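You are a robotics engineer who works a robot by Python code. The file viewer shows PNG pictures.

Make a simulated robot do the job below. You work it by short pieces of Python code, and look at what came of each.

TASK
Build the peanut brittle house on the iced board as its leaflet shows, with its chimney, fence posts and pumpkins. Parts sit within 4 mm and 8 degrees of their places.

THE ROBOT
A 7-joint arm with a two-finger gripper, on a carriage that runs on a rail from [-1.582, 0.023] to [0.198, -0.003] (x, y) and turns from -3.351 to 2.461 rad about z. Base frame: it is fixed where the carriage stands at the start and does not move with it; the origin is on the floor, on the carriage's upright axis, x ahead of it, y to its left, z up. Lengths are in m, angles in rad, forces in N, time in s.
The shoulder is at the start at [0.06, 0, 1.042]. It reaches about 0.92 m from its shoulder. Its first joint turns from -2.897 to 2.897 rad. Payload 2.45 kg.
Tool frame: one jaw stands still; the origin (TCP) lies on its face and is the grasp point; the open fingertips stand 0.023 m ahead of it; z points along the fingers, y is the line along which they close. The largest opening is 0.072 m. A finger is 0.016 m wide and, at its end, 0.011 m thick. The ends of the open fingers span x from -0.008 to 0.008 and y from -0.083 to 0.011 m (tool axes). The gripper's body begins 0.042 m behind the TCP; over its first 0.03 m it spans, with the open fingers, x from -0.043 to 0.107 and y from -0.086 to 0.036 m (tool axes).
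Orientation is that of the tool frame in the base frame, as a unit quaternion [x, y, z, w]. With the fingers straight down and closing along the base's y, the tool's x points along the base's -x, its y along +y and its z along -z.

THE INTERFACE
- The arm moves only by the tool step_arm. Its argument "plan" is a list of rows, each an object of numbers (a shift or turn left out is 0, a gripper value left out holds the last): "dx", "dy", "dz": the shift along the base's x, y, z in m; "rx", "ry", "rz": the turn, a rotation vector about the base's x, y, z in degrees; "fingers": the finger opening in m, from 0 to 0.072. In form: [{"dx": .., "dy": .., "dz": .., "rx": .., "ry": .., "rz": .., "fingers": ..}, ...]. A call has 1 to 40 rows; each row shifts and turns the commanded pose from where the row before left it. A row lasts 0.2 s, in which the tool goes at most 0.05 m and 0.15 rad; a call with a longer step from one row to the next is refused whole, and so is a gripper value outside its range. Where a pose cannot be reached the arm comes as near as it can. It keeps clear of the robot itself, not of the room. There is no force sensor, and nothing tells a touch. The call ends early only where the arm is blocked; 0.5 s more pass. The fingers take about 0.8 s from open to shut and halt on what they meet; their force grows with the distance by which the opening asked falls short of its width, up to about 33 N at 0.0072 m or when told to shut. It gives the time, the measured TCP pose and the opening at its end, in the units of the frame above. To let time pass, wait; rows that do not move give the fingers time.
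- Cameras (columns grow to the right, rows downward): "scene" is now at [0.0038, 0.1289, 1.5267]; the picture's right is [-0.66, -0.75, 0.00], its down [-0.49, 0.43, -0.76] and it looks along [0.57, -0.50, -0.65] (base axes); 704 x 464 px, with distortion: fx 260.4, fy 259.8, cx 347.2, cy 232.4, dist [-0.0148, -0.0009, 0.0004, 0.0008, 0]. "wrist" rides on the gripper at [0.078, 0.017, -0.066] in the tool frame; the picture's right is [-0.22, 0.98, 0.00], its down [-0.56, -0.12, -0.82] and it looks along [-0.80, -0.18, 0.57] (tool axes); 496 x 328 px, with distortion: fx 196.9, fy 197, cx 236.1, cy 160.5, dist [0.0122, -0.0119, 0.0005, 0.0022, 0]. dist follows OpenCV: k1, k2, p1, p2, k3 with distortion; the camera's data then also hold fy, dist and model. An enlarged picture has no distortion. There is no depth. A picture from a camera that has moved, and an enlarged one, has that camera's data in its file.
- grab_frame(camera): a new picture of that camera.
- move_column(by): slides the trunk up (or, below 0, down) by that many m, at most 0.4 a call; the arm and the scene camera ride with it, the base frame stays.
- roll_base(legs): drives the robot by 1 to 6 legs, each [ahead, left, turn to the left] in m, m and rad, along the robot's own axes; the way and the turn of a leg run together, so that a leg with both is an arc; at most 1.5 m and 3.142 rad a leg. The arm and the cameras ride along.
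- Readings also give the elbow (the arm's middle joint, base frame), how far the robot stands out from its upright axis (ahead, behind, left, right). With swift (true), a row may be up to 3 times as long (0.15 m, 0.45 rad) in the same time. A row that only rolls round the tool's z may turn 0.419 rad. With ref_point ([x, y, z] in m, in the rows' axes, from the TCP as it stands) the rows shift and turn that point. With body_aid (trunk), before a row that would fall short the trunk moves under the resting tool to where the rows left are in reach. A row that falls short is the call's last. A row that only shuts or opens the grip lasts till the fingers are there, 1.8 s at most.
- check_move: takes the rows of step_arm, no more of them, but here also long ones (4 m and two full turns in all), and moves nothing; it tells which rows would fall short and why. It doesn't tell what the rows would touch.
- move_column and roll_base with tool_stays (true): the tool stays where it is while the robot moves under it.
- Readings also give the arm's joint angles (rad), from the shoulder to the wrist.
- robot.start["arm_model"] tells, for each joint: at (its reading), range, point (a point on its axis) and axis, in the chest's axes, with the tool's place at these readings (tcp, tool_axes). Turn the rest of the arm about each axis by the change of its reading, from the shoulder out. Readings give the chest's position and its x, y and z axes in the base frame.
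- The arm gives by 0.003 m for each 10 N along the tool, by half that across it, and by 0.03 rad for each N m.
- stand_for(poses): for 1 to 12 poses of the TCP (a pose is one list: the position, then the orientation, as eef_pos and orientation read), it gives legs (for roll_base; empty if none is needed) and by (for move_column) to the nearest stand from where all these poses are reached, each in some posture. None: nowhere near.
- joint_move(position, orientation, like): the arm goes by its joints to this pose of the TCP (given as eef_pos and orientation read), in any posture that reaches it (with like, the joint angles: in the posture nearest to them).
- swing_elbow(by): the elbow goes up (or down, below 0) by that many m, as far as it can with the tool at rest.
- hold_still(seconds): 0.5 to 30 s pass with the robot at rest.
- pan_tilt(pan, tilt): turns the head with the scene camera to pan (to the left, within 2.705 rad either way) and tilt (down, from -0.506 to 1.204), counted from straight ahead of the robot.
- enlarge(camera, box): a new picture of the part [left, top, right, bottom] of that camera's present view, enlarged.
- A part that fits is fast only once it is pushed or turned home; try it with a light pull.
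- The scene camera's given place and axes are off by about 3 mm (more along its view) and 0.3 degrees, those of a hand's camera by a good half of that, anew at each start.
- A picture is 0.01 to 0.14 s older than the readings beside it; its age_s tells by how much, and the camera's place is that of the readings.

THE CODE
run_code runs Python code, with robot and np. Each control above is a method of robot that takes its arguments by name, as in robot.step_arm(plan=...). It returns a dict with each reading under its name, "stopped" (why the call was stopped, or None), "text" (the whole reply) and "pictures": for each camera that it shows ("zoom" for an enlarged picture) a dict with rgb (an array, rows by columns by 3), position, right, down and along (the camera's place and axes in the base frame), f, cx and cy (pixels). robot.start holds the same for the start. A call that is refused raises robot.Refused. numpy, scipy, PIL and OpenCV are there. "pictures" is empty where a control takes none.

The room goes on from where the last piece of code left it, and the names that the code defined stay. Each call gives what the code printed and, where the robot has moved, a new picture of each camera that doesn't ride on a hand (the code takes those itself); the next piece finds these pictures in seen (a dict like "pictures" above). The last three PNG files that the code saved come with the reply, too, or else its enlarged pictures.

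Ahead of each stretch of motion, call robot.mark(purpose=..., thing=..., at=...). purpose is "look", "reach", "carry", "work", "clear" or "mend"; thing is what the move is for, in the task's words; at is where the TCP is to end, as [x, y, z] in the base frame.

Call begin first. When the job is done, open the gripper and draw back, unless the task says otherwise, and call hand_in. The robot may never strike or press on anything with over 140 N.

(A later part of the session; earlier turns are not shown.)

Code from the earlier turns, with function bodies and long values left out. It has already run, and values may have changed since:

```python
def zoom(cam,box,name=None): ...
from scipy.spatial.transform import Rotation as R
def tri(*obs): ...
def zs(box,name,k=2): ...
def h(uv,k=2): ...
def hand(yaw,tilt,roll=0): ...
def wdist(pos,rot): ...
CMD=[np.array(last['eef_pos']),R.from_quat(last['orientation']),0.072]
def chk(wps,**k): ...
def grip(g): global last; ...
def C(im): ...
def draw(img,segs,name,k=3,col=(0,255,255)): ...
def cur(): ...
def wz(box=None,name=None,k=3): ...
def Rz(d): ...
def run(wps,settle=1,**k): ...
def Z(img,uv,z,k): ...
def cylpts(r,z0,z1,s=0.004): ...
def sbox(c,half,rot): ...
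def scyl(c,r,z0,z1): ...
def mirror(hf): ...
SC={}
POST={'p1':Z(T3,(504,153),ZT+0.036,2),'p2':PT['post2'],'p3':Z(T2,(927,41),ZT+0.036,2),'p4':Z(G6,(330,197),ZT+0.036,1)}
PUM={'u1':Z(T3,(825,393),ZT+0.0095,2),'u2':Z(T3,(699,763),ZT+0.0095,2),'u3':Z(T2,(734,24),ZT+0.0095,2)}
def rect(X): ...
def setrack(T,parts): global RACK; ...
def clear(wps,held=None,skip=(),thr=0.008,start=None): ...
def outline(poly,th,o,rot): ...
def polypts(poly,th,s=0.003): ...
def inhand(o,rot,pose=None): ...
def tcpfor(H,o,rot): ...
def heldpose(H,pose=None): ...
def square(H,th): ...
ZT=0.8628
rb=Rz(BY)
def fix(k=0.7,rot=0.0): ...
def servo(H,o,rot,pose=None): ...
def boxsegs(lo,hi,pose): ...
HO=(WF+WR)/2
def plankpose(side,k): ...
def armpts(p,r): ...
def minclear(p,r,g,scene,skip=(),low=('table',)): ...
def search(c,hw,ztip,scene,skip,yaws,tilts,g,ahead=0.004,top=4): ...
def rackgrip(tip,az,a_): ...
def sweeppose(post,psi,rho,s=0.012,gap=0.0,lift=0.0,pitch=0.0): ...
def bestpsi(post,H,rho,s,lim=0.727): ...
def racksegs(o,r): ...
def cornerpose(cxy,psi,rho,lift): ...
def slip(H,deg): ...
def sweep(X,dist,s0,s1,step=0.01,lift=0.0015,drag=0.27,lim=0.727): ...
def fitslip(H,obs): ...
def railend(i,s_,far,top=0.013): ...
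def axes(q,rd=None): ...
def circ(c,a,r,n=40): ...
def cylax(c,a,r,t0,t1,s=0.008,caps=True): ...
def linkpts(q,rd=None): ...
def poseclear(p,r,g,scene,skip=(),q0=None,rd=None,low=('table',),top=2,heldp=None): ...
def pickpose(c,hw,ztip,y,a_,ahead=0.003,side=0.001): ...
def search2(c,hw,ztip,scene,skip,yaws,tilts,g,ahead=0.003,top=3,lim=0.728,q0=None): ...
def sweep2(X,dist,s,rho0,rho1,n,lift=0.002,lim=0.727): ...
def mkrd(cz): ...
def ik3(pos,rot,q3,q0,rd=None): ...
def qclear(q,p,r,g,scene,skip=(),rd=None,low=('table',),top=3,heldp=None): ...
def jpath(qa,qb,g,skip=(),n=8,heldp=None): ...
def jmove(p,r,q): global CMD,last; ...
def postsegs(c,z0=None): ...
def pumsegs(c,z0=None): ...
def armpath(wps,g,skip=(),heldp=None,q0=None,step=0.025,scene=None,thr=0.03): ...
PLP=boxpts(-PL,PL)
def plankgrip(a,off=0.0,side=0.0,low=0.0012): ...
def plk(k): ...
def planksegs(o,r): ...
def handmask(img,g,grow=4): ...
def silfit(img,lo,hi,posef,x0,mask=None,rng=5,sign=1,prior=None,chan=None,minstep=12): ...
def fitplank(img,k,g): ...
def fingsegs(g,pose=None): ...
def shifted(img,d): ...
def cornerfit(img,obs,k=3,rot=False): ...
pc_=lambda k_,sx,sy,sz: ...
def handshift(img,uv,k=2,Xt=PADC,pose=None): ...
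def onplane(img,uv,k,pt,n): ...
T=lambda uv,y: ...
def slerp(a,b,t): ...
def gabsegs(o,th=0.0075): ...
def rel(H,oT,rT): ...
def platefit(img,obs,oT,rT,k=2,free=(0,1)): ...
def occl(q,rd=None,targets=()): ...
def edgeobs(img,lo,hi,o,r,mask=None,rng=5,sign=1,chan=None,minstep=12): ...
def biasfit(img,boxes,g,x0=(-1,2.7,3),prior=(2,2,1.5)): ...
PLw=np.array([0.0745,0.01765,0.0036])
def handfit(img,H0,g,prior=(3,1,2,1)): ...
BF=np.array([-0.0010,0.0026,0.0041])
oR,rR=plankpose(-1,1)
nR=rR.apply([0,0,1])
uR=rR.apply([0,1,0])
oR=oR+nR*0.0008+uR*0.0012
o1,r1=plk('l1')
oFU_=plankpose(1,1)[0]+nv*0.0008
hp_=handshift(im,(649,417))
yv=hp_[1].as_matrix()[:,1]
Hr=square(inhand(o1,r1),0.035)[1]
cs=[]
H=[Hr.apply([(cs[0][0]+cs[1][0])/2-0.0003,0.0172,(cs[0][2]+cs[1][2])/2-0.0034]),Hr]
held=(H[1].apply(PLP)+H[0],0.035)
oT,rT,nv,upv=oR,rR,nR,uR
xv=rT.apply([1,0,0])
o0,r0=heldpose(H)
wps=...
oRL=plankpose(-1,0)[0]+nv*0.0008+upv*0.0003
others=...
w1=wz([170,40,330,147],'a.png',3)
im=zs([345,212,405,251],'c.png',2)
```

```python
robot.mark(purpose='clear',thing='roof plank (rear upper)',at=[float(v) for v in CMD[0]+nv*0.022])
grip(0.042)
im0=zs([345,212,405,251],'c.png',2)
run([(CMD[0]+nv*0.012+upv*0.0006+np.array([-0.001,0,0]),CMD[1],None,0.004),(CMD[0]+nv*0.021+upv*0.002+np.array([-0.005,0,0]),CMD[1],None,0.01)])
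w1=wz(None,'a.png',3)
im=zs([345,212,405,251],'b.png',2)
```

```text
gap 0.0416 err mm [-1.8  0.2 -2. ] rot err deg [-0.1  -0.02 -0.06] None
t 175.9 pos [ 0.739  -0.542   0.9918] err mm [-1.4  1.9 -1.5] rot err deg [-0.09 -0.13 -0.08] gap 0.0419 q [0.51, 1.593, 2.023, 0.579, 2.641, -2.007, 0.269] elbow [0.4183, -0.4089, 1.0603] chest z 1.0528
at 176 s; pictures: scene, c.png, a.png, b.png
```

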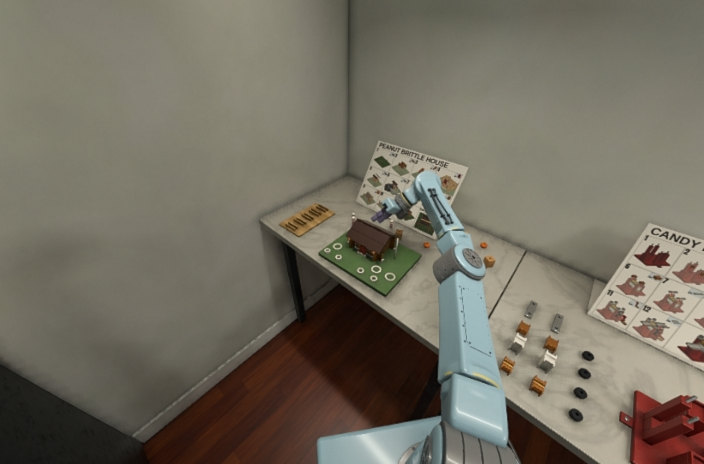

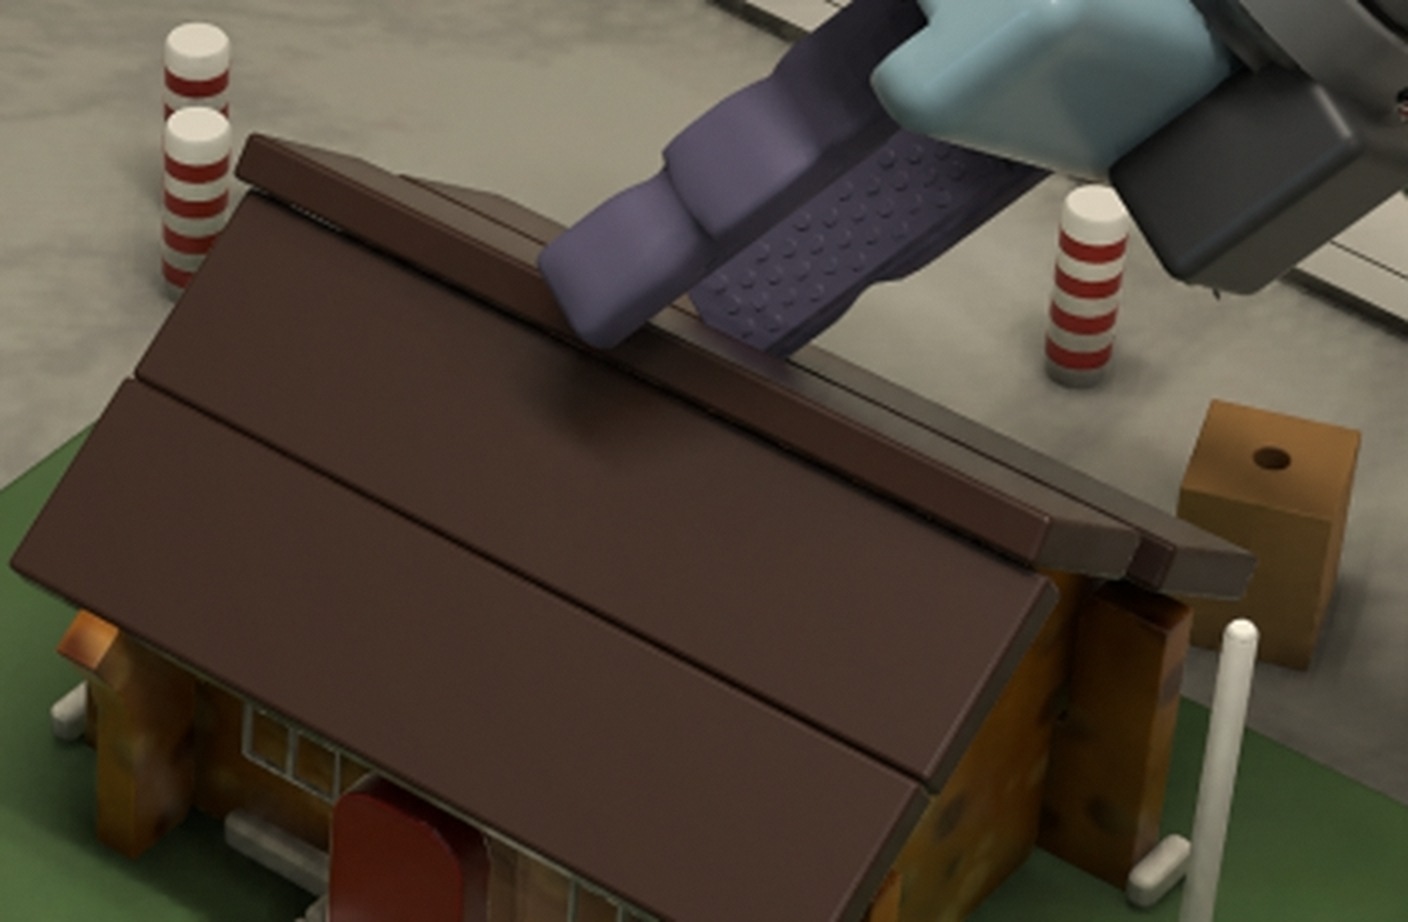

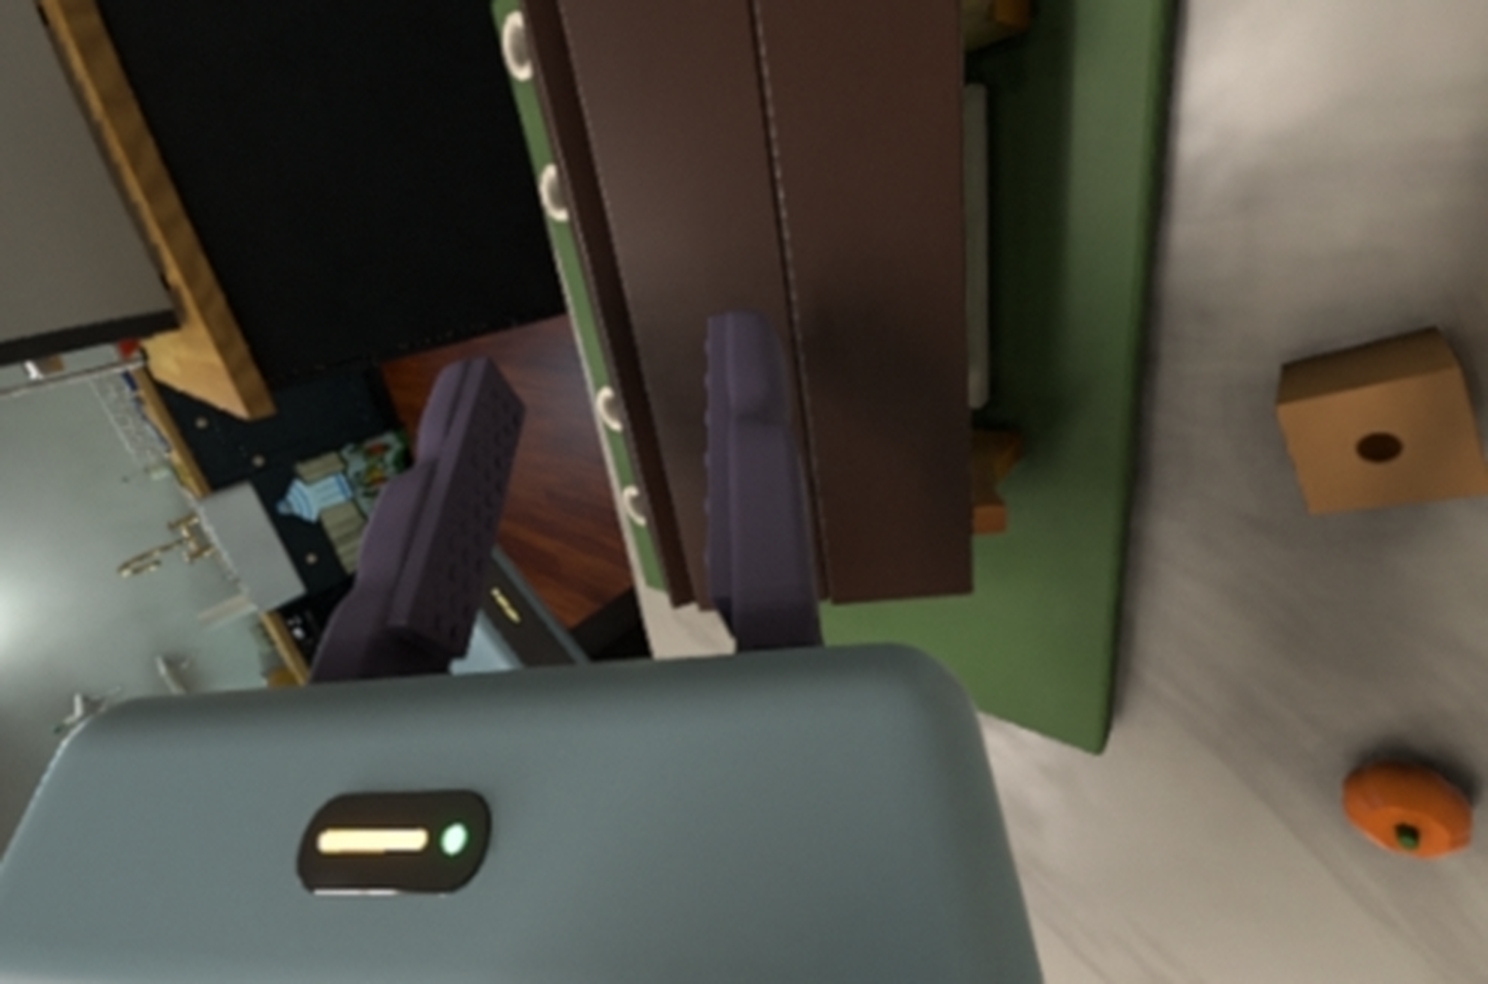

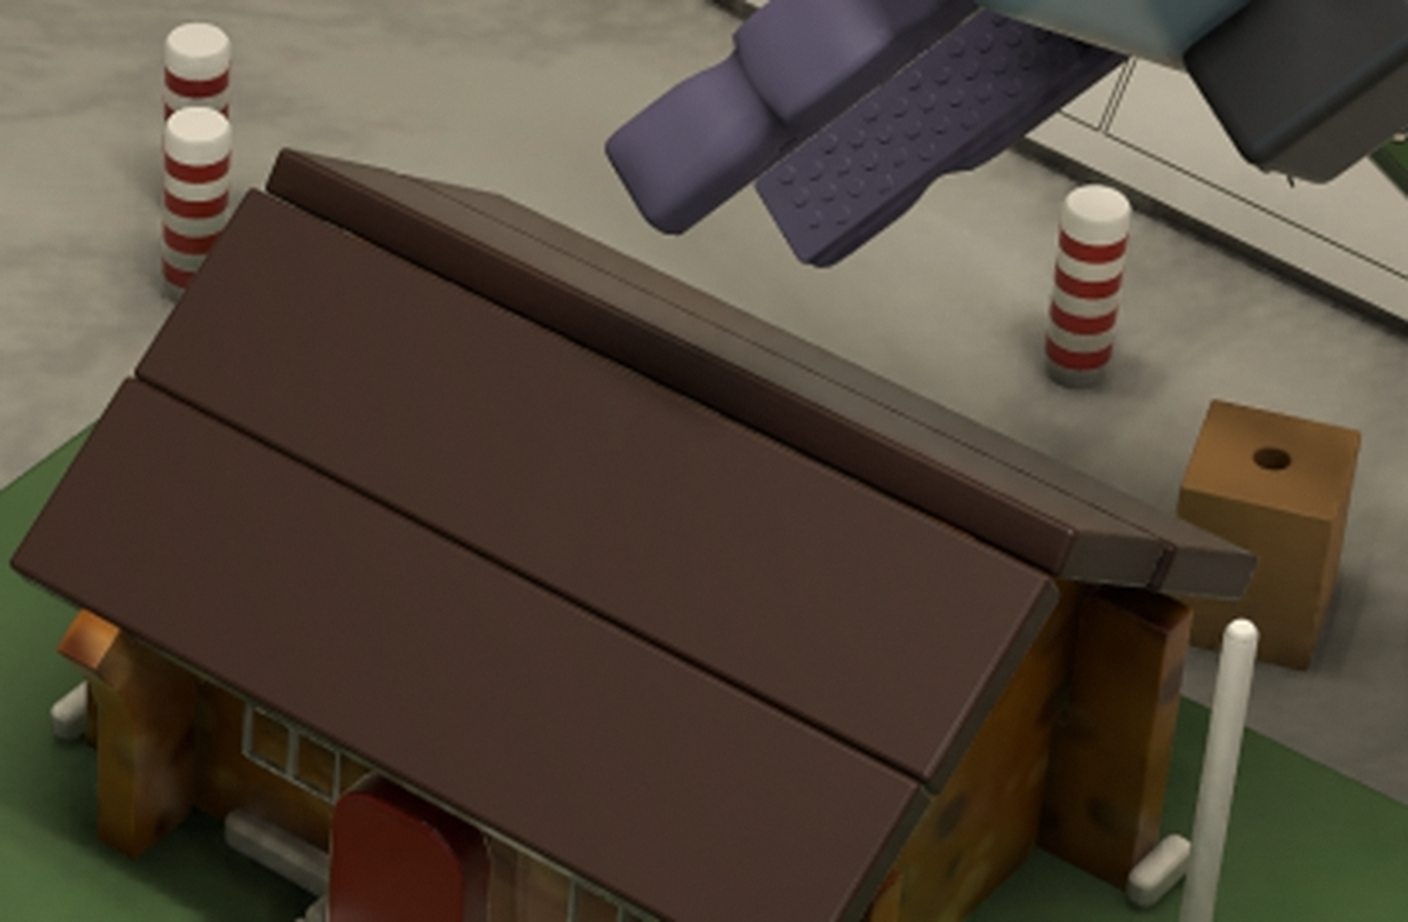

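```python
SC['ru']=sbox(oT,PLw,rT)
sA=zs([440,215,520,268],'b.png',2)
SR=0.007;SLn=0.0745
def stickgrip(a,off=0.0,side=0.0,low=0.005):
    r=hand(0,a);p=np.array([off-0.006,-SR-side,-low])-r.apply([-0.008,0,0.023]);return [r.inv().apply(-p),r.inv()]
STP=R.from_euler('y',90,degrees=True).apply(cylpts(SR,-SLn,SLn))
def sticksegs(o,r):
    a=r.apply([1,0,0]);return [circ(o+a*s_*SLn,a,SR) for s_ in (-1,1)]+[[o+r.apply([-SLn,0,0]),o+r.apply([SLn,0,0])]]
oS=np.array([0.4995,-0.764,ZT+SR]);rS=Rz(-77.9);oRi=HO+np.array([0,0,0.0951])
draw(sA,sticksegs(oS,rS),'b.png',2)
for a_ in (62,68,72):
    G=stickgrip(a_,-0.004,0.002);pg,rg=tcpfor(G,oS-BF*0.7,rS);pR,rRh=tcpfor(G,oRi,rb);print(a_,wdist(pg,rg),wdist(pg+[0,0,0.04],rg),wdist(pR,rRh))
    wps=[(CMD[0]+np.array([-0.035,-0.02,0.012]),slerp(CMD[1],rg,0.1),0.028),(np.array([0.56,-0.63,1.0]),slerp(CMD[1],rg,0.6)),(pg+np.array([0,0.03,0.075]),rg),(pg+np.array([0,0,0.03]),rg,None,0.025)]
    clear(wps+[(pg,rg)],thr=0.03);q1=armpath(wps+[(pg,rg)],0.028);print(np.round(axes(q1)[0][3],3))
    q1=armpath(wps+[(pg,rg),(pg+[0,0.05,0.12],rg),(np.array([0.58,-0.58,1.04]),slerp(rg,rRh,0.6)),(pR+[-0.03,0,0.04],rRh),(pR,rRh)],0.046);print(np.round(axes(q1)[0][3],3))
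```

```text
62 0.6709643839594222 0.67177090778192 0.6317810797284215
clearance [(('fix', 'table'), (-0.0009, '71/71')), (('mov', 'table'), (-0.0009, '71/71')), (('fix', 'ru'), (0.02, '1/71')), (('fix', 'rl'), (0.0213, '1/71')), (('mov', 'ru'), (0.0214, '1/71')), (('mov', 'fu'), (0.0276, '1/71')), (('body', 'leaflet'), (0.0291, '71/71'))]
arm [] end q [ 0.99  1.59  1.58  1.05  1.62 -1.44  1.2 ] ik err 0.0
[ 0.231 -0.449  1.046]
arm [] end q [ 0.7   1.58  1.88  1.29  2.05 -1.66  0.35] ik err 0.0
[ 0.346 -0.434  1.062]
68 0.6905064694452501 0.6917698156880505 0.6457643729367147
clearance [(('fix', 'table'), (-0.0009, '72/72')), (('mov', 'table'), (-0.0009, '72/72')), (('fix', 'ru'), (0.02, '1/72')), (('fix', 'rl'), (0.0213, '1/72')), (('mov', 'ru'), (0.0214, '1/72')), (('body', 'leaflet'), (0.0243, '72/72')), (('body', 'leafleg'), (0.0273, '71/72')), (('mov', 'fu'), (0.0276, '1/72'))]
arm [] end q [ 0.93  1.57  1.57  0.91  1.77 -1.51  1.12] ik err 0.0
[ 0.255 -0.449  1.054]
arm [] end q [ 0.65  1.54  1.85  1.21  2.11 -1.76  0.38] ik err 0.0
[ 0.366 -0.428  1.077]
72 0.7040155622261344 0.7055019318128755 0.6553944812027686
clearance [(('fix', 'table'), (-0.0009, '72/72')), (('mov', 'table'), (-0.0009, '72/72')), (('fix', 'ru'), (0.02, '1/72')), (('fix', 'rl'), (0.0213, '1/72')), (('mov', 'ru'), (0.0214, '1/72')), (('body', 'leaflet'), (0.0215, '72/72')), (('body', 'leafleg'), (0.0235, '71/72')), (('mov', 'fu'), (0.0276, '1/72'))]
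arm [] end q [ 0.88  1.56  1.56  0.79  1.87 -1.56  1.06] ik err 0.0
[ 0.276 -0.447  1.058]
arm [] end q [ 0.62  1.51  1.83  1.15  2.15 -1.84  0.4 ] ik err 0.0
[ 0.38  -0.422  1.086]
at 176 s; pictures: b.png
```

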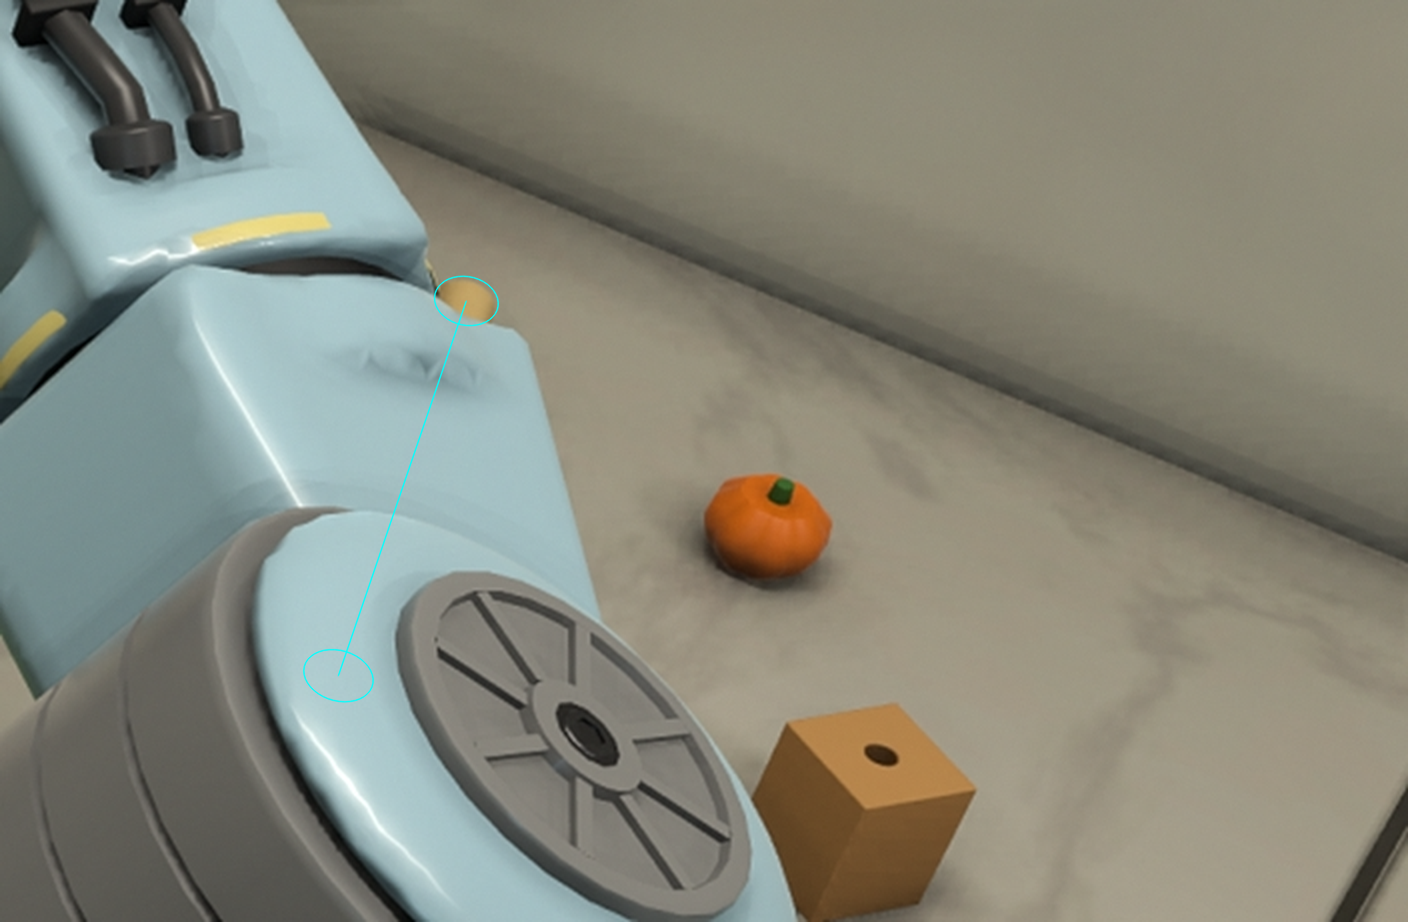

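```python
G=stickgrip(70,-0.004,0.0025);pg,rg=tcpfor(G,oS-BF*0.7,rS)
wps=[(CMD[0]+np.array([-0.035,-0.02,0.012]),slerp(CMD[1],rg,0.1),0.028),(np.array([0.56,-0.63,1.0]),slerp(CMD[1],rg,0.6)),(pg+np.array([-0.003,0.03,0.075]),rg),(pg+np.array([0,0,0.028]),rg,None,0.025)]
chk(wps)
robot.mark(purpose='reach',thing='ridge stick',at=[float(v) for v in pg])
run(wps)
w0=wz(None,None);draw(w0,sticksegs(oS,rS)+pumsegs(PUM['u1'])+postsegs(POST['p1']),'a.png',3)
im=zoom('scene',[430,200,520,268]);draw(im,sticksegs(oS,rS)+fingsegs(0.028),'b.png',2)
```

```text
16 rows; max wrist dist 0.7159 every row is in reach
t 179.7 pos [ 0.4873 -0.7579  0.9135] err mm [-1.5 -0.2 -0.8] rot err deg [ 0.02 -0.02  0.12] gap 0.028 q [0.908, 1.501, 1.555, 0.84, 1.899, -1.571, 1.084] elbow [0.2678, -0.4471, 1.0703] chest z 1.0434
at 180 s; pictures: scene, a.png, b.png
```

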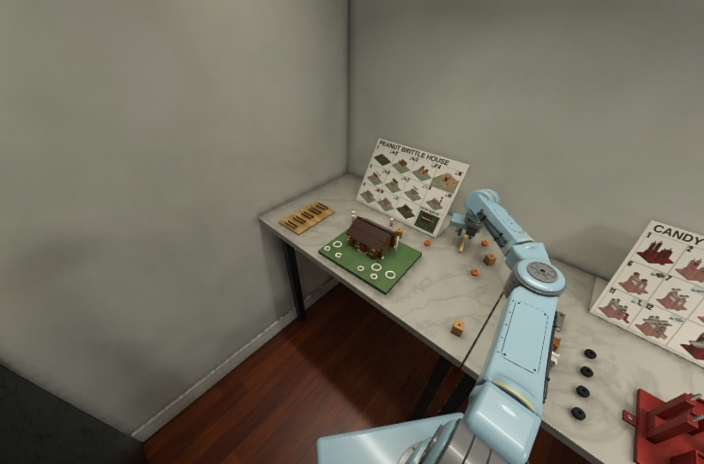

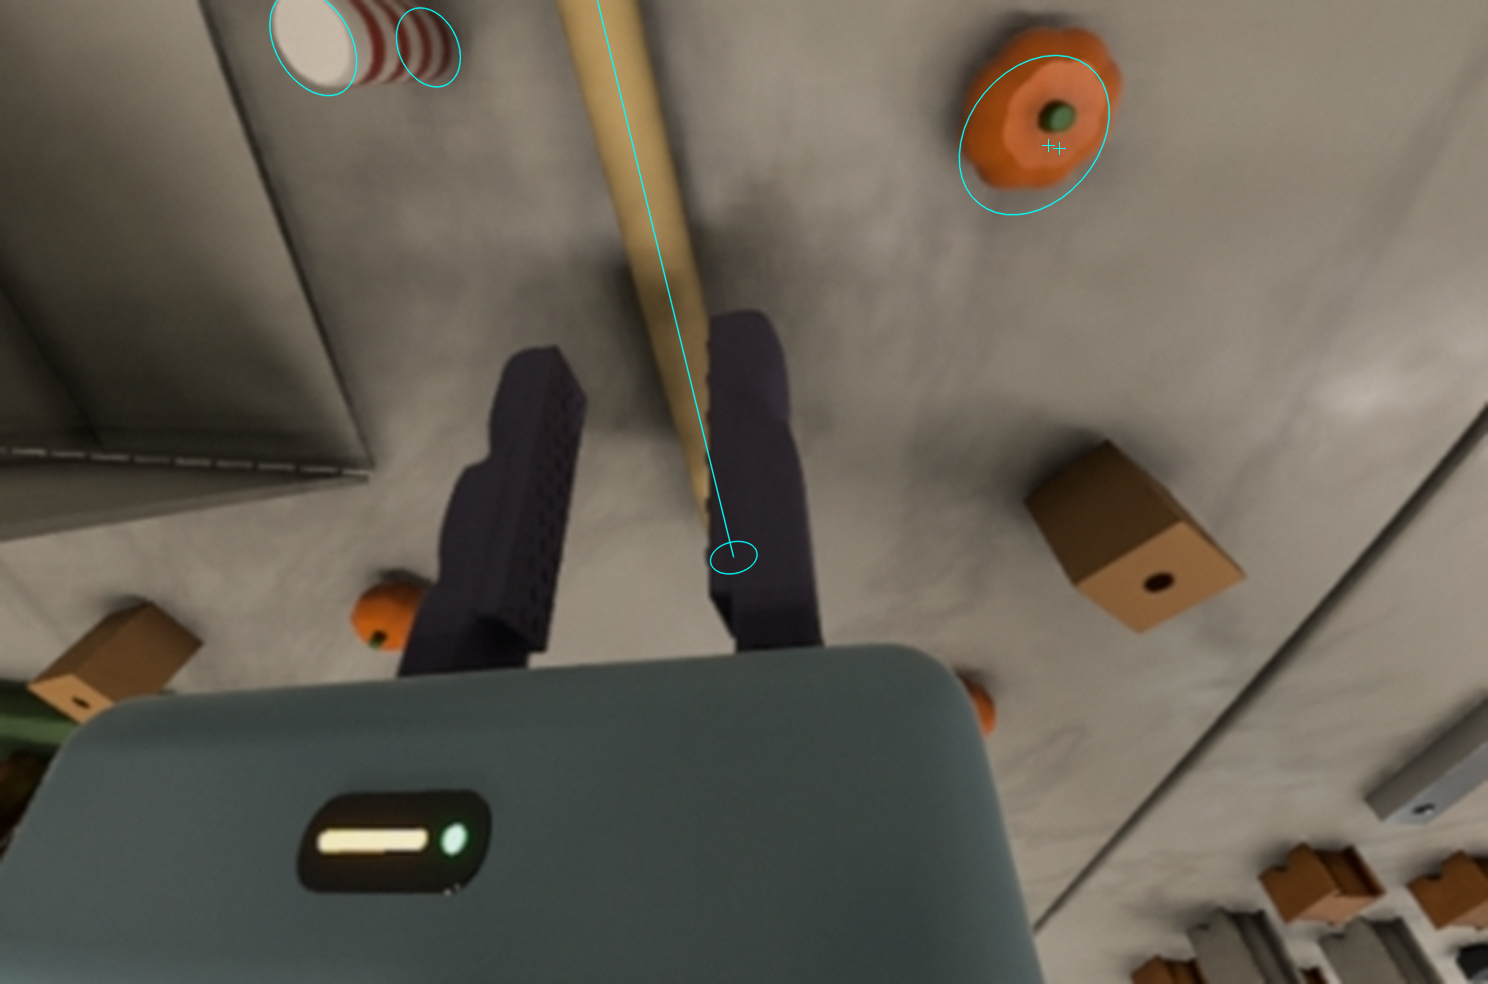

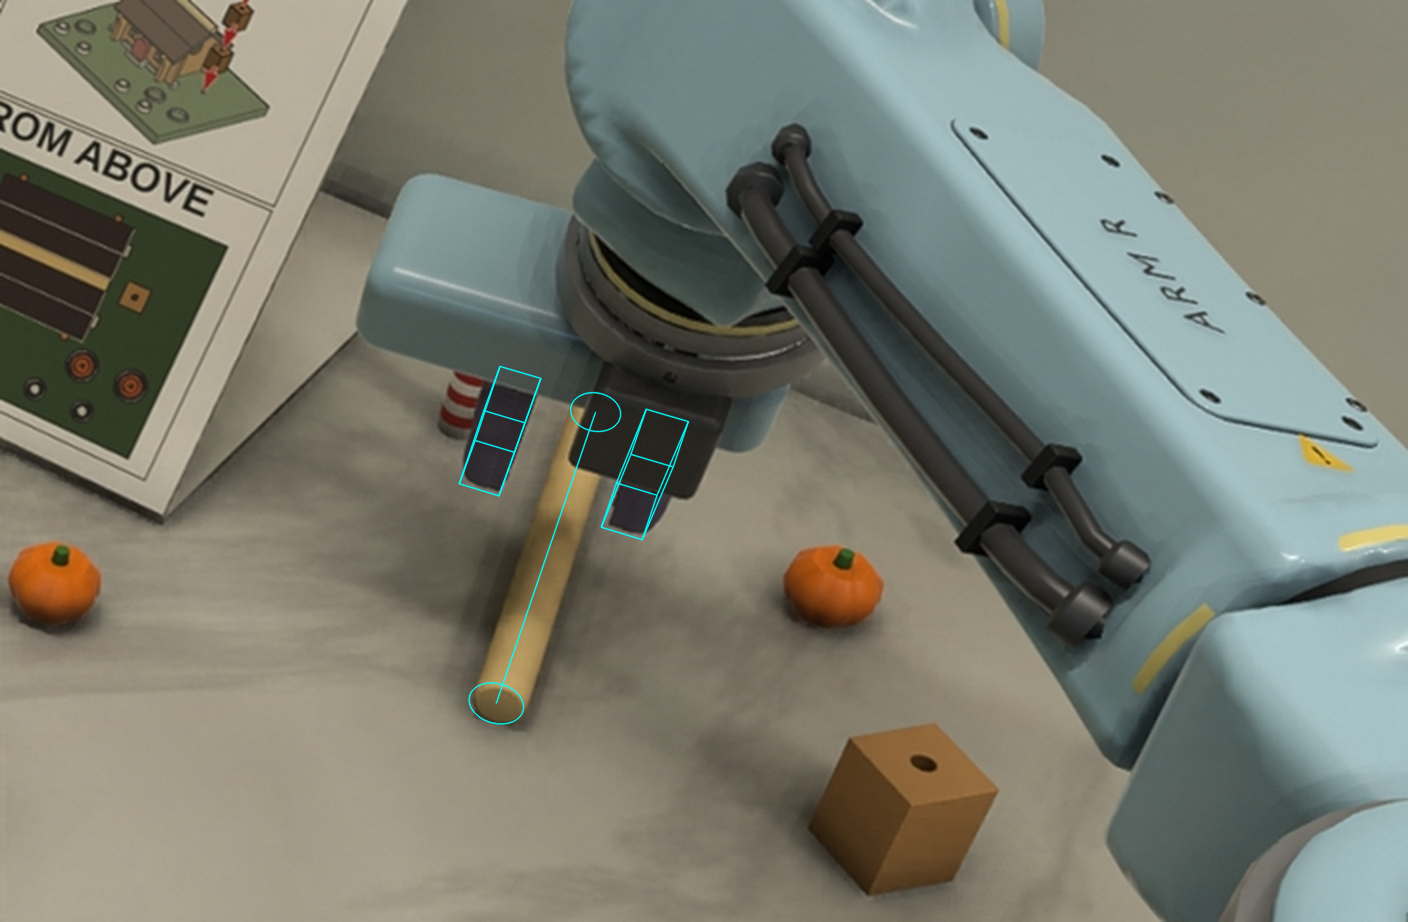

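```python
WS=w0
print('u1',tri((C(w0),h((1060,117),3)),(C(im),h((846,554),2))),'b2',tri((C(w0),h((1158,582),3)),(C(im),h((923,763),2))),'p1',Z(w0,(313,38),ZT+0.036,3),'u3',tri((C(w0),h((376,640),3)),(C(im),h((62,551),2))))
G=stickgrip(70,-0.004,0.0018);pt,rt=tcpfor(G,oS-np.array([0,0.0015,0.0022]),rS);pc=pt+np.array([0.0011,0.0002,0.0003])
run([(pc+np.array([0,0,0.01]),rt,None,0.018),(pc,rt,None,0.01)])
tp,tr=cur();low=(tp+tr.apply([-0.008,0,0.023]))[2]-ZT;print('corner by reading',low,inhand(oS,rS)[0])
wz([160,80,300,173],'a.png',3)
im=zs([442,220,492,253],'b.png',2)
```

```text
u1 (array([ 0.4329, -0.8031,  0.8816]), [0.2, 0.2]) b2 (array([ 0.386 , -0.7133,  0.8943]), [0.1, 0.1]) p1 [ 0.5464 -0.8131  0.8988] u3 (array([ 0.5993, -0.6562,  0.881 ]), [0.1, 0.1])
t 180.7 pos [ 0.4887 -0.7575  0.8853] err mm [-1.1 -0.5 -1.9] rot err deg [0.01 0.01 0.05] gap 0.028 q [0.913, 1.534, 1.529, 0.857, 1.866, -1.522, 1.084] elbow [0.2631, -0.4469, 1.0545] chest z 1.0434
corner by reading -0.0018489613280548989 [ 0.0028 -0.0092  0.0175]
at 181 s; pictures: scene, a.png, b.png
```

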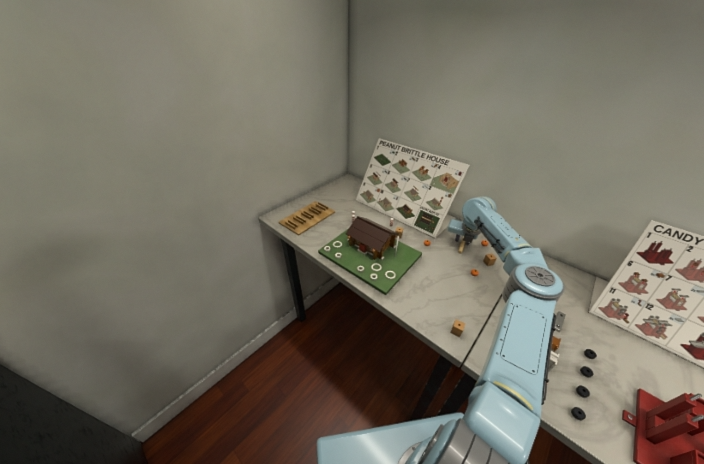

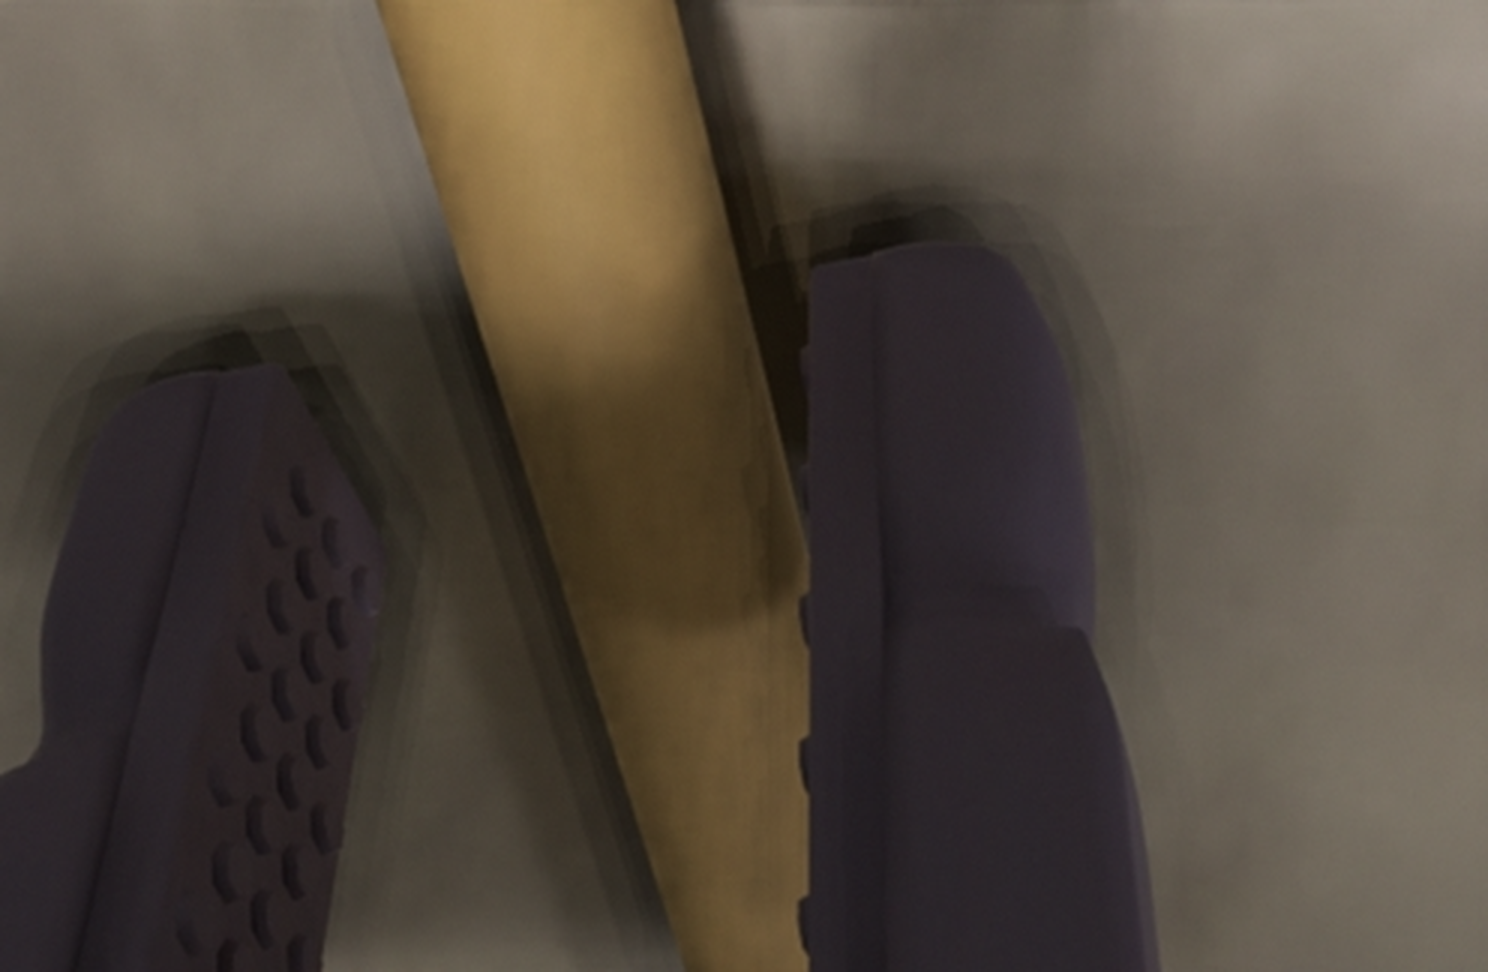

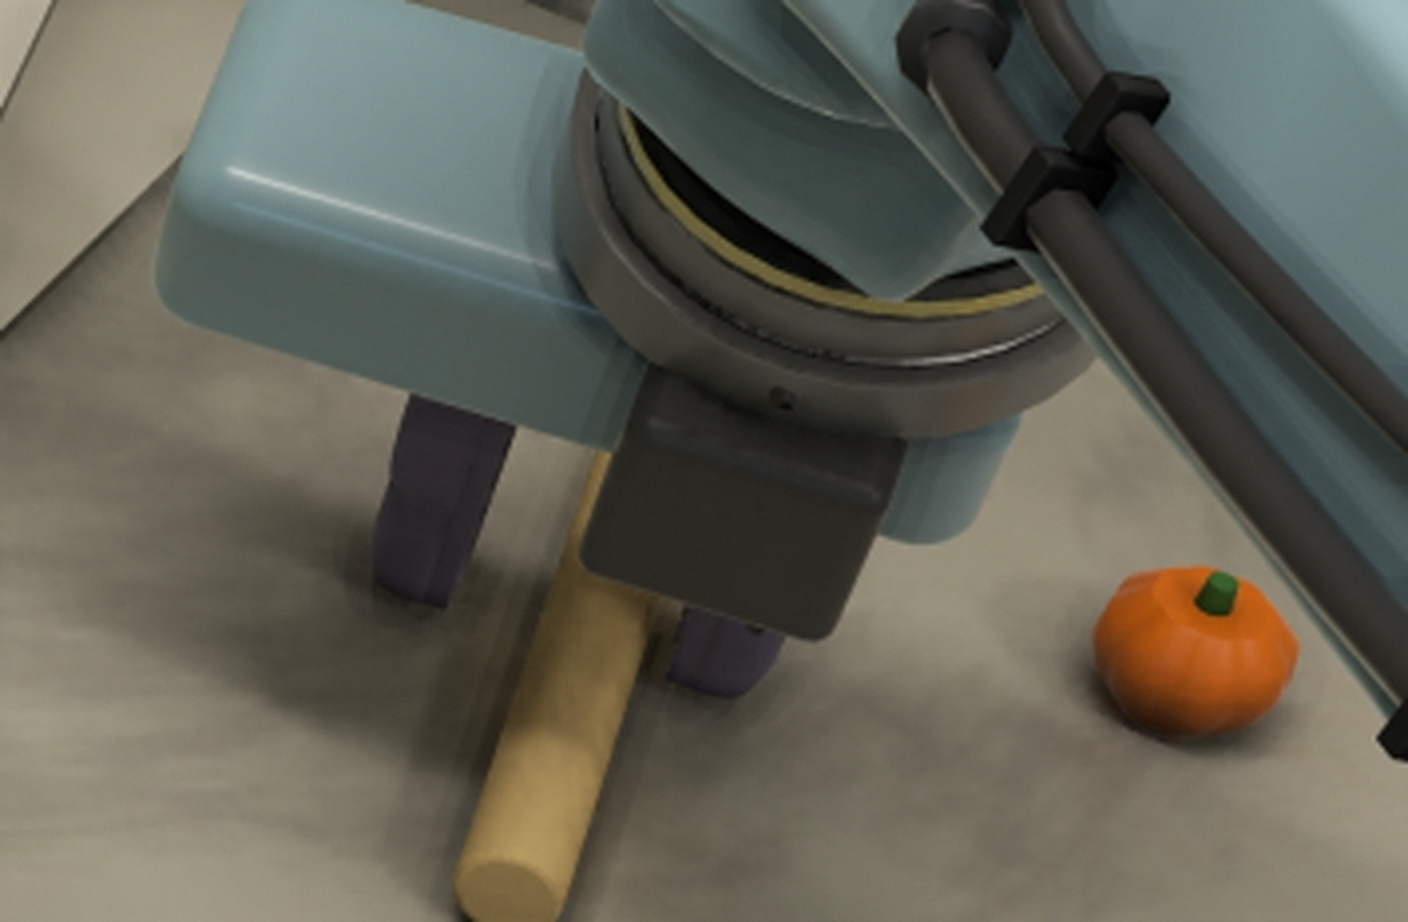

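```python
PUM['u1']=np.array([0.4329,-0.8031,0.87]);POST['p1']=np.array([0.5464,-0.8131,0.899]);PUM['u3']=np.array([0.5993,-0.6562,0.87]);PUM['u2']=np.array([0.4047,-0.6234,0.87])
for k_ in PUM: SC[k_]=scyl(PUM[k_],0.013,ZT,ZT+0.02)
run([(CMD[0]+np.array([0.0008,0.0002,0.0012]),CMD[1],None,0.004)],settle=0)
grip(0.008)
tp,tr=cur();low=(tp+tr.apply([-0.008,0,0.023]))[2]-ZT;print('corner by reading',low,inhand(oS,rS)[0])
w1=wz(None,'a.png',3)
im=zs([442,222,492,255],'b.png',2)
```

```text
t 181.2 pos [ 0.4882 -0.7571  0.8871] err mm [-2.4 -0.3 -1.3] rot err deg [ 0.   -0.02  0.12] gap 0.028 q [0.913, 1.531, 1.529, 0.857, 1.869, -1.524, 1.084] elbow [0.2616, -0.4473, 1.0583] chest z 1.0434
gap 0.0126 err mm [-1.9  0.  -1.4] rot err deg [ 0.01 -0.03  0.13] None
corner by reading -0.00012549050932486594 [ 0.0029 -0.009   0.0194]
at 182 s; pictures: scene, a.png, b.png
```

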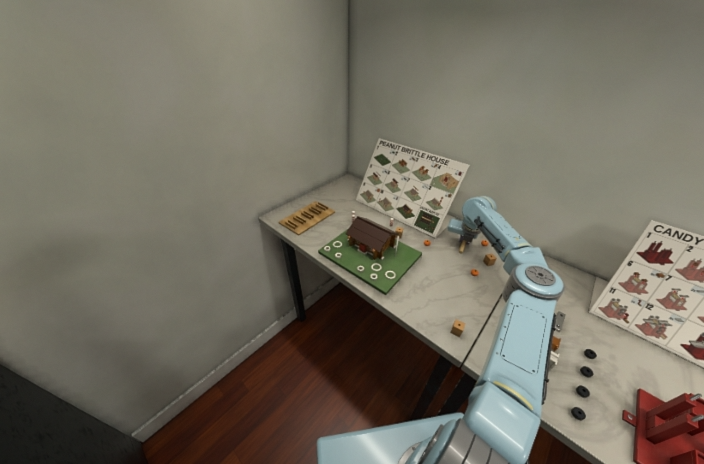

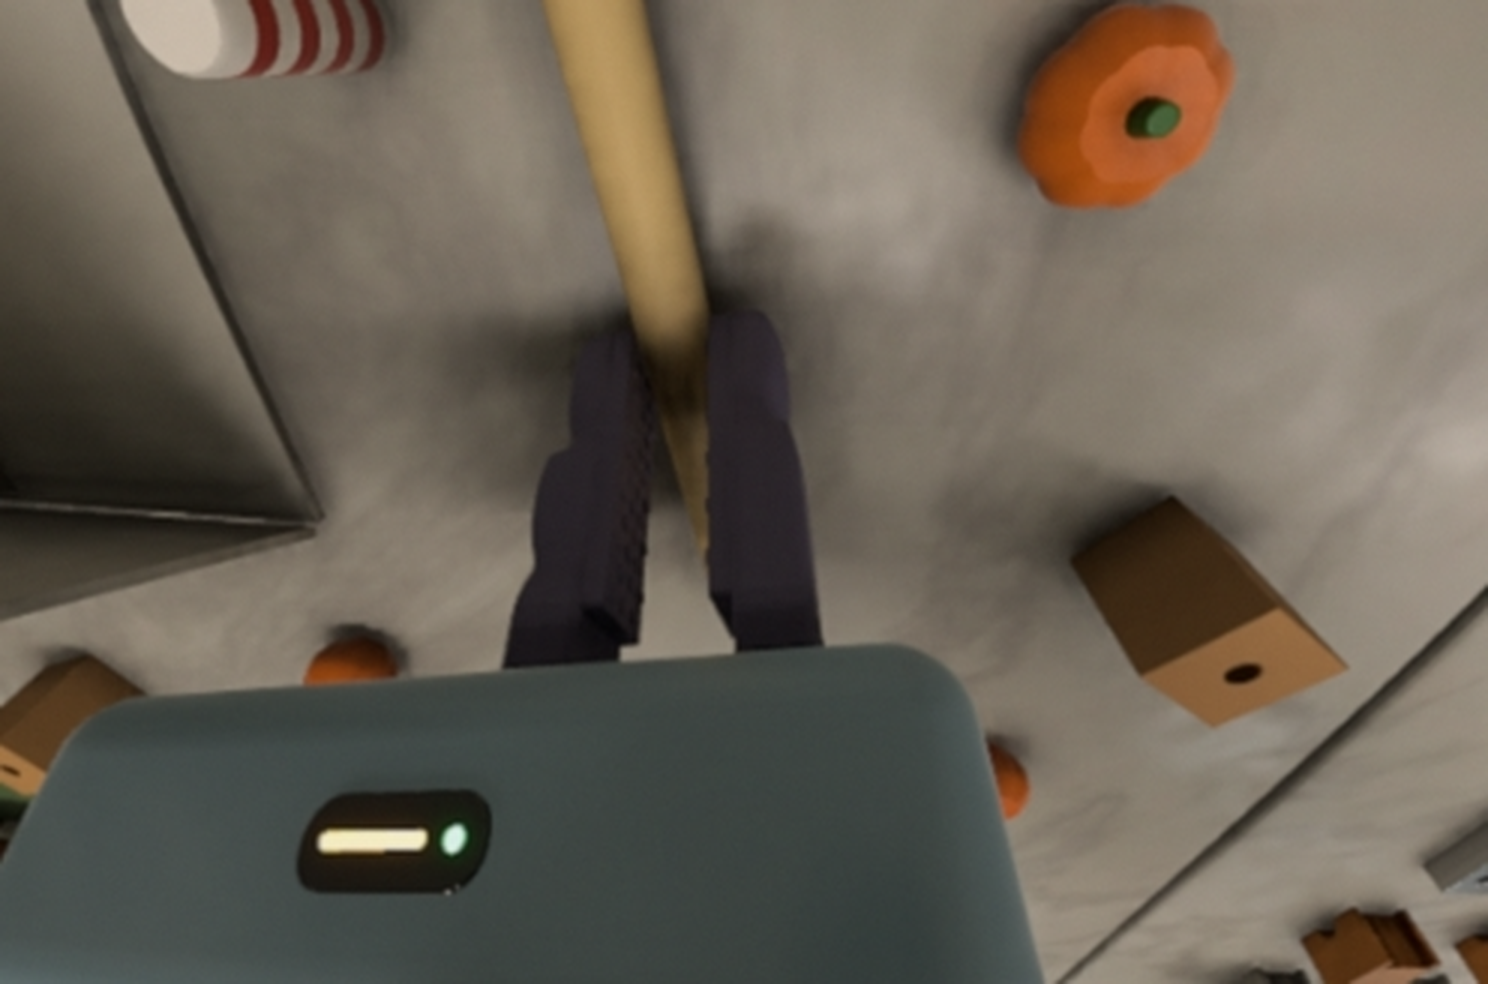

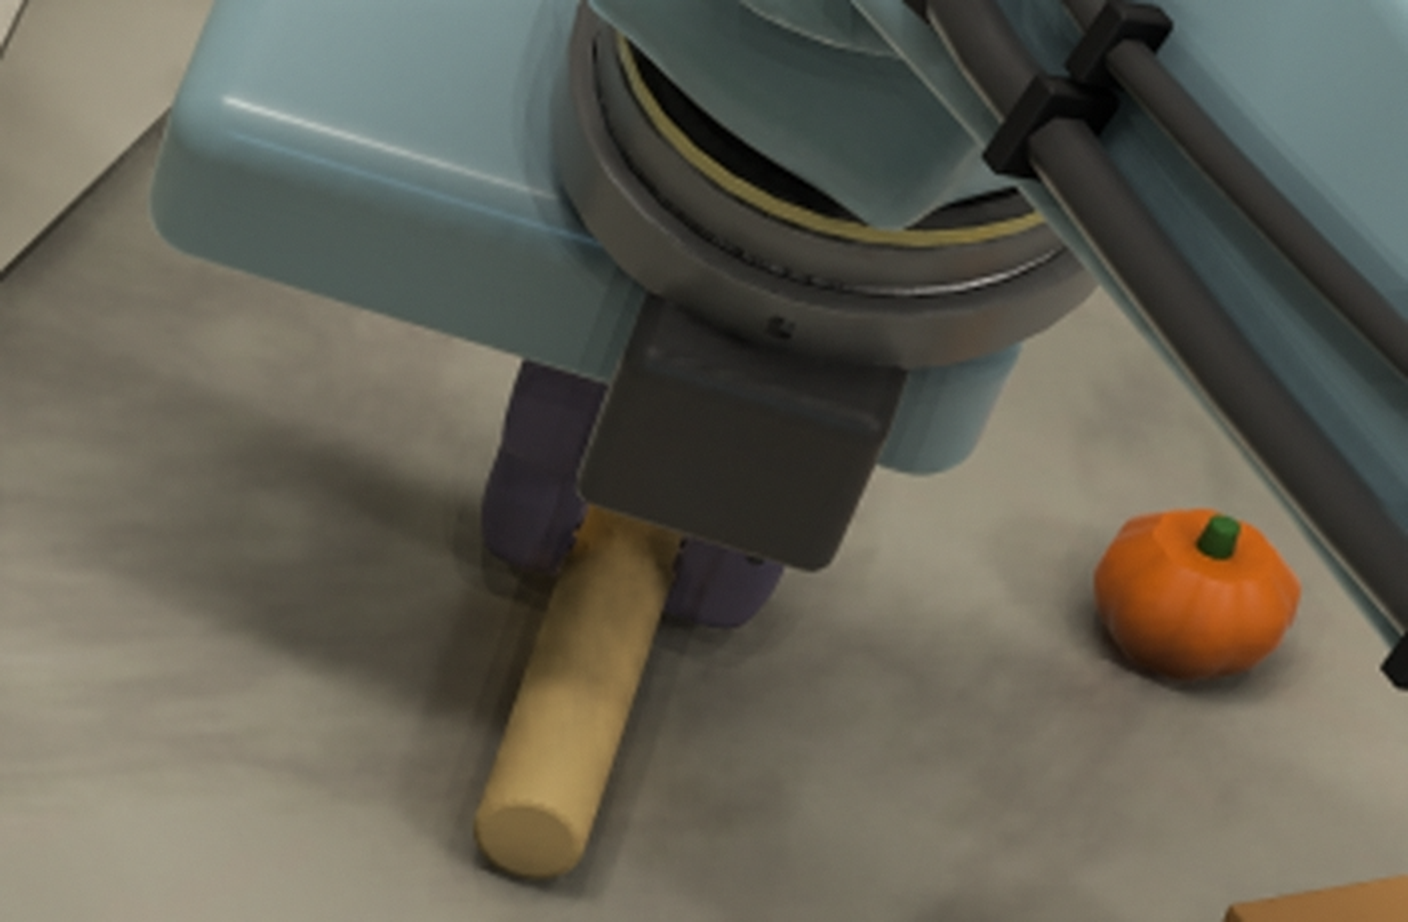

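```python
SR=0.0065
Hs=square(inhand(oS+np.array([0.0003,-0.0018,-0.0005-0.0024]),rS),0.0126);H=[Hs[0],Hs[1]];print(H[0])
STP=R.from_euler('y',90,degrees=True).apply(cylpts(SR,-SLn,SLn));held=(H[1].apply(STP)+H[0],0.0126)
oRi=HO+np.array([0,0,0.087+0.0008+0.0066]);o0,r0=heldpose(H)
wps=[(CMD[0]+np.array([0,0.002,0.02]),CMD[1],None,0.02),tcpfor(H,o0+np.array([-0.005,0.05,0.085]),slerp(r0,rb,0.08)),tcpfor(H,np.array([0.55,-0.60,1.005]),slerp(r0,rb,0.55)),tcpfor(H,oRi+np.array([-0.04,-0.01,0.04]),slerp(r0,rb,0.97)),tcpfor(H,oRi+np.array([0,0,0.014]),rb)+(None,0.022)]
clear(wps,held,thr=0.025);chk(wps);armpath(wps,0.035)
```

```text
[ 0.0036 -0.0063  0.0227]
clearance [(('held', 'table'), (0.004, '1/81')), (('fix', 'table'), (0.0063, '1/81')), (('mov', 'table'), (0.0063, '1/81')), (('held', 'ru'), (0.0114, '81/81')), (('held', 'fu'), (0.0114, '81/81')), (('fix', 'ru'), (0.012, '81/81')), (('mov', 'fu'), (0.012, '81/81')), (('held', 'gn'), (0.0149, '81/81')), (('held', 'gf'), (0.0149, '81/81')), (('mov', 'ru'), (0.0177, '81/81')), (('fix', 'fu'), (0.0177, '81/81')), (('held', 'pin'), (0.0191, '77/81')), (('held', 'p1'), (0.0212, '8/81')), (('body', 'leaflet'), (0.0244, '1/81'))]
18 rows; max wrist dist 0.6968 every row is in reach
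arm [] end q [ 0.64  1.46  1.8   1.17  2.2  -1.78  0.38] ik err 0.0
at 182 s; pictures: scene
```

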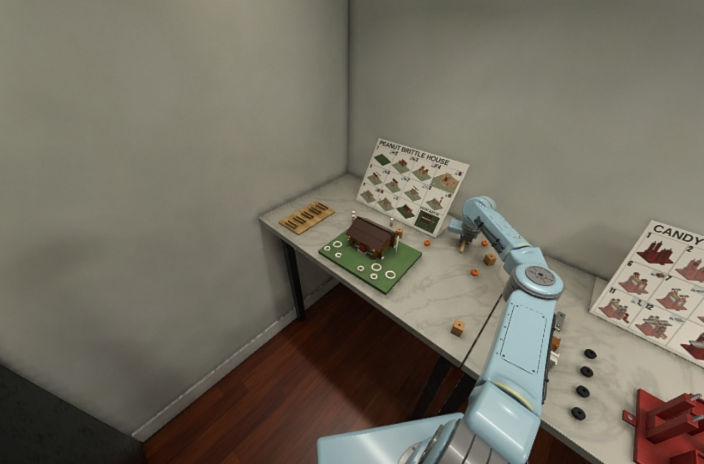

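```python
robot.mark(purpose='carry',thing='ridge stick',at=[float(v) for v in tcpfor(H,oRi,rb)[0]])
run(wps);rel(H,oRi,rb)
oRU=oR;roof=boxsegs(-PLw,PLw,(oRU,rR))+boxsegs(-PLw,PLw,(oFU_+plankpose(1,1)[1].apply([-0.0017,-0.0012,0]),plankpose(1,1)[1]))
w1=wz(None,'c.png',3);draw(w1,sticksegs(*heldpose(H))+roof,'a.png',3)
im=zoom('scene',[345,205,410,248]);draw(im,sticksegs(*heldpose(H))+roof,'b.png',2)
```

```text
t 186.2 pos [ 0.739  -0.503   1.0053] err mm [ 0.6  1.5 -1.7] rot err deg [-0.2  -0.13 -0.32] gap 0.0126 q [0.637, 1.47, 1.813, 1.182, 2.185, -1.794, 0.407] elbow [0.3695, -0.424, 1.0923] chest z 1.0418
off (len,up,normal) mm [ 0.7  1.3 12.3] deg [-0.21 -0.12 -0.32]
at 186 s; pictures: scene, c.png, a.png, b.png
```

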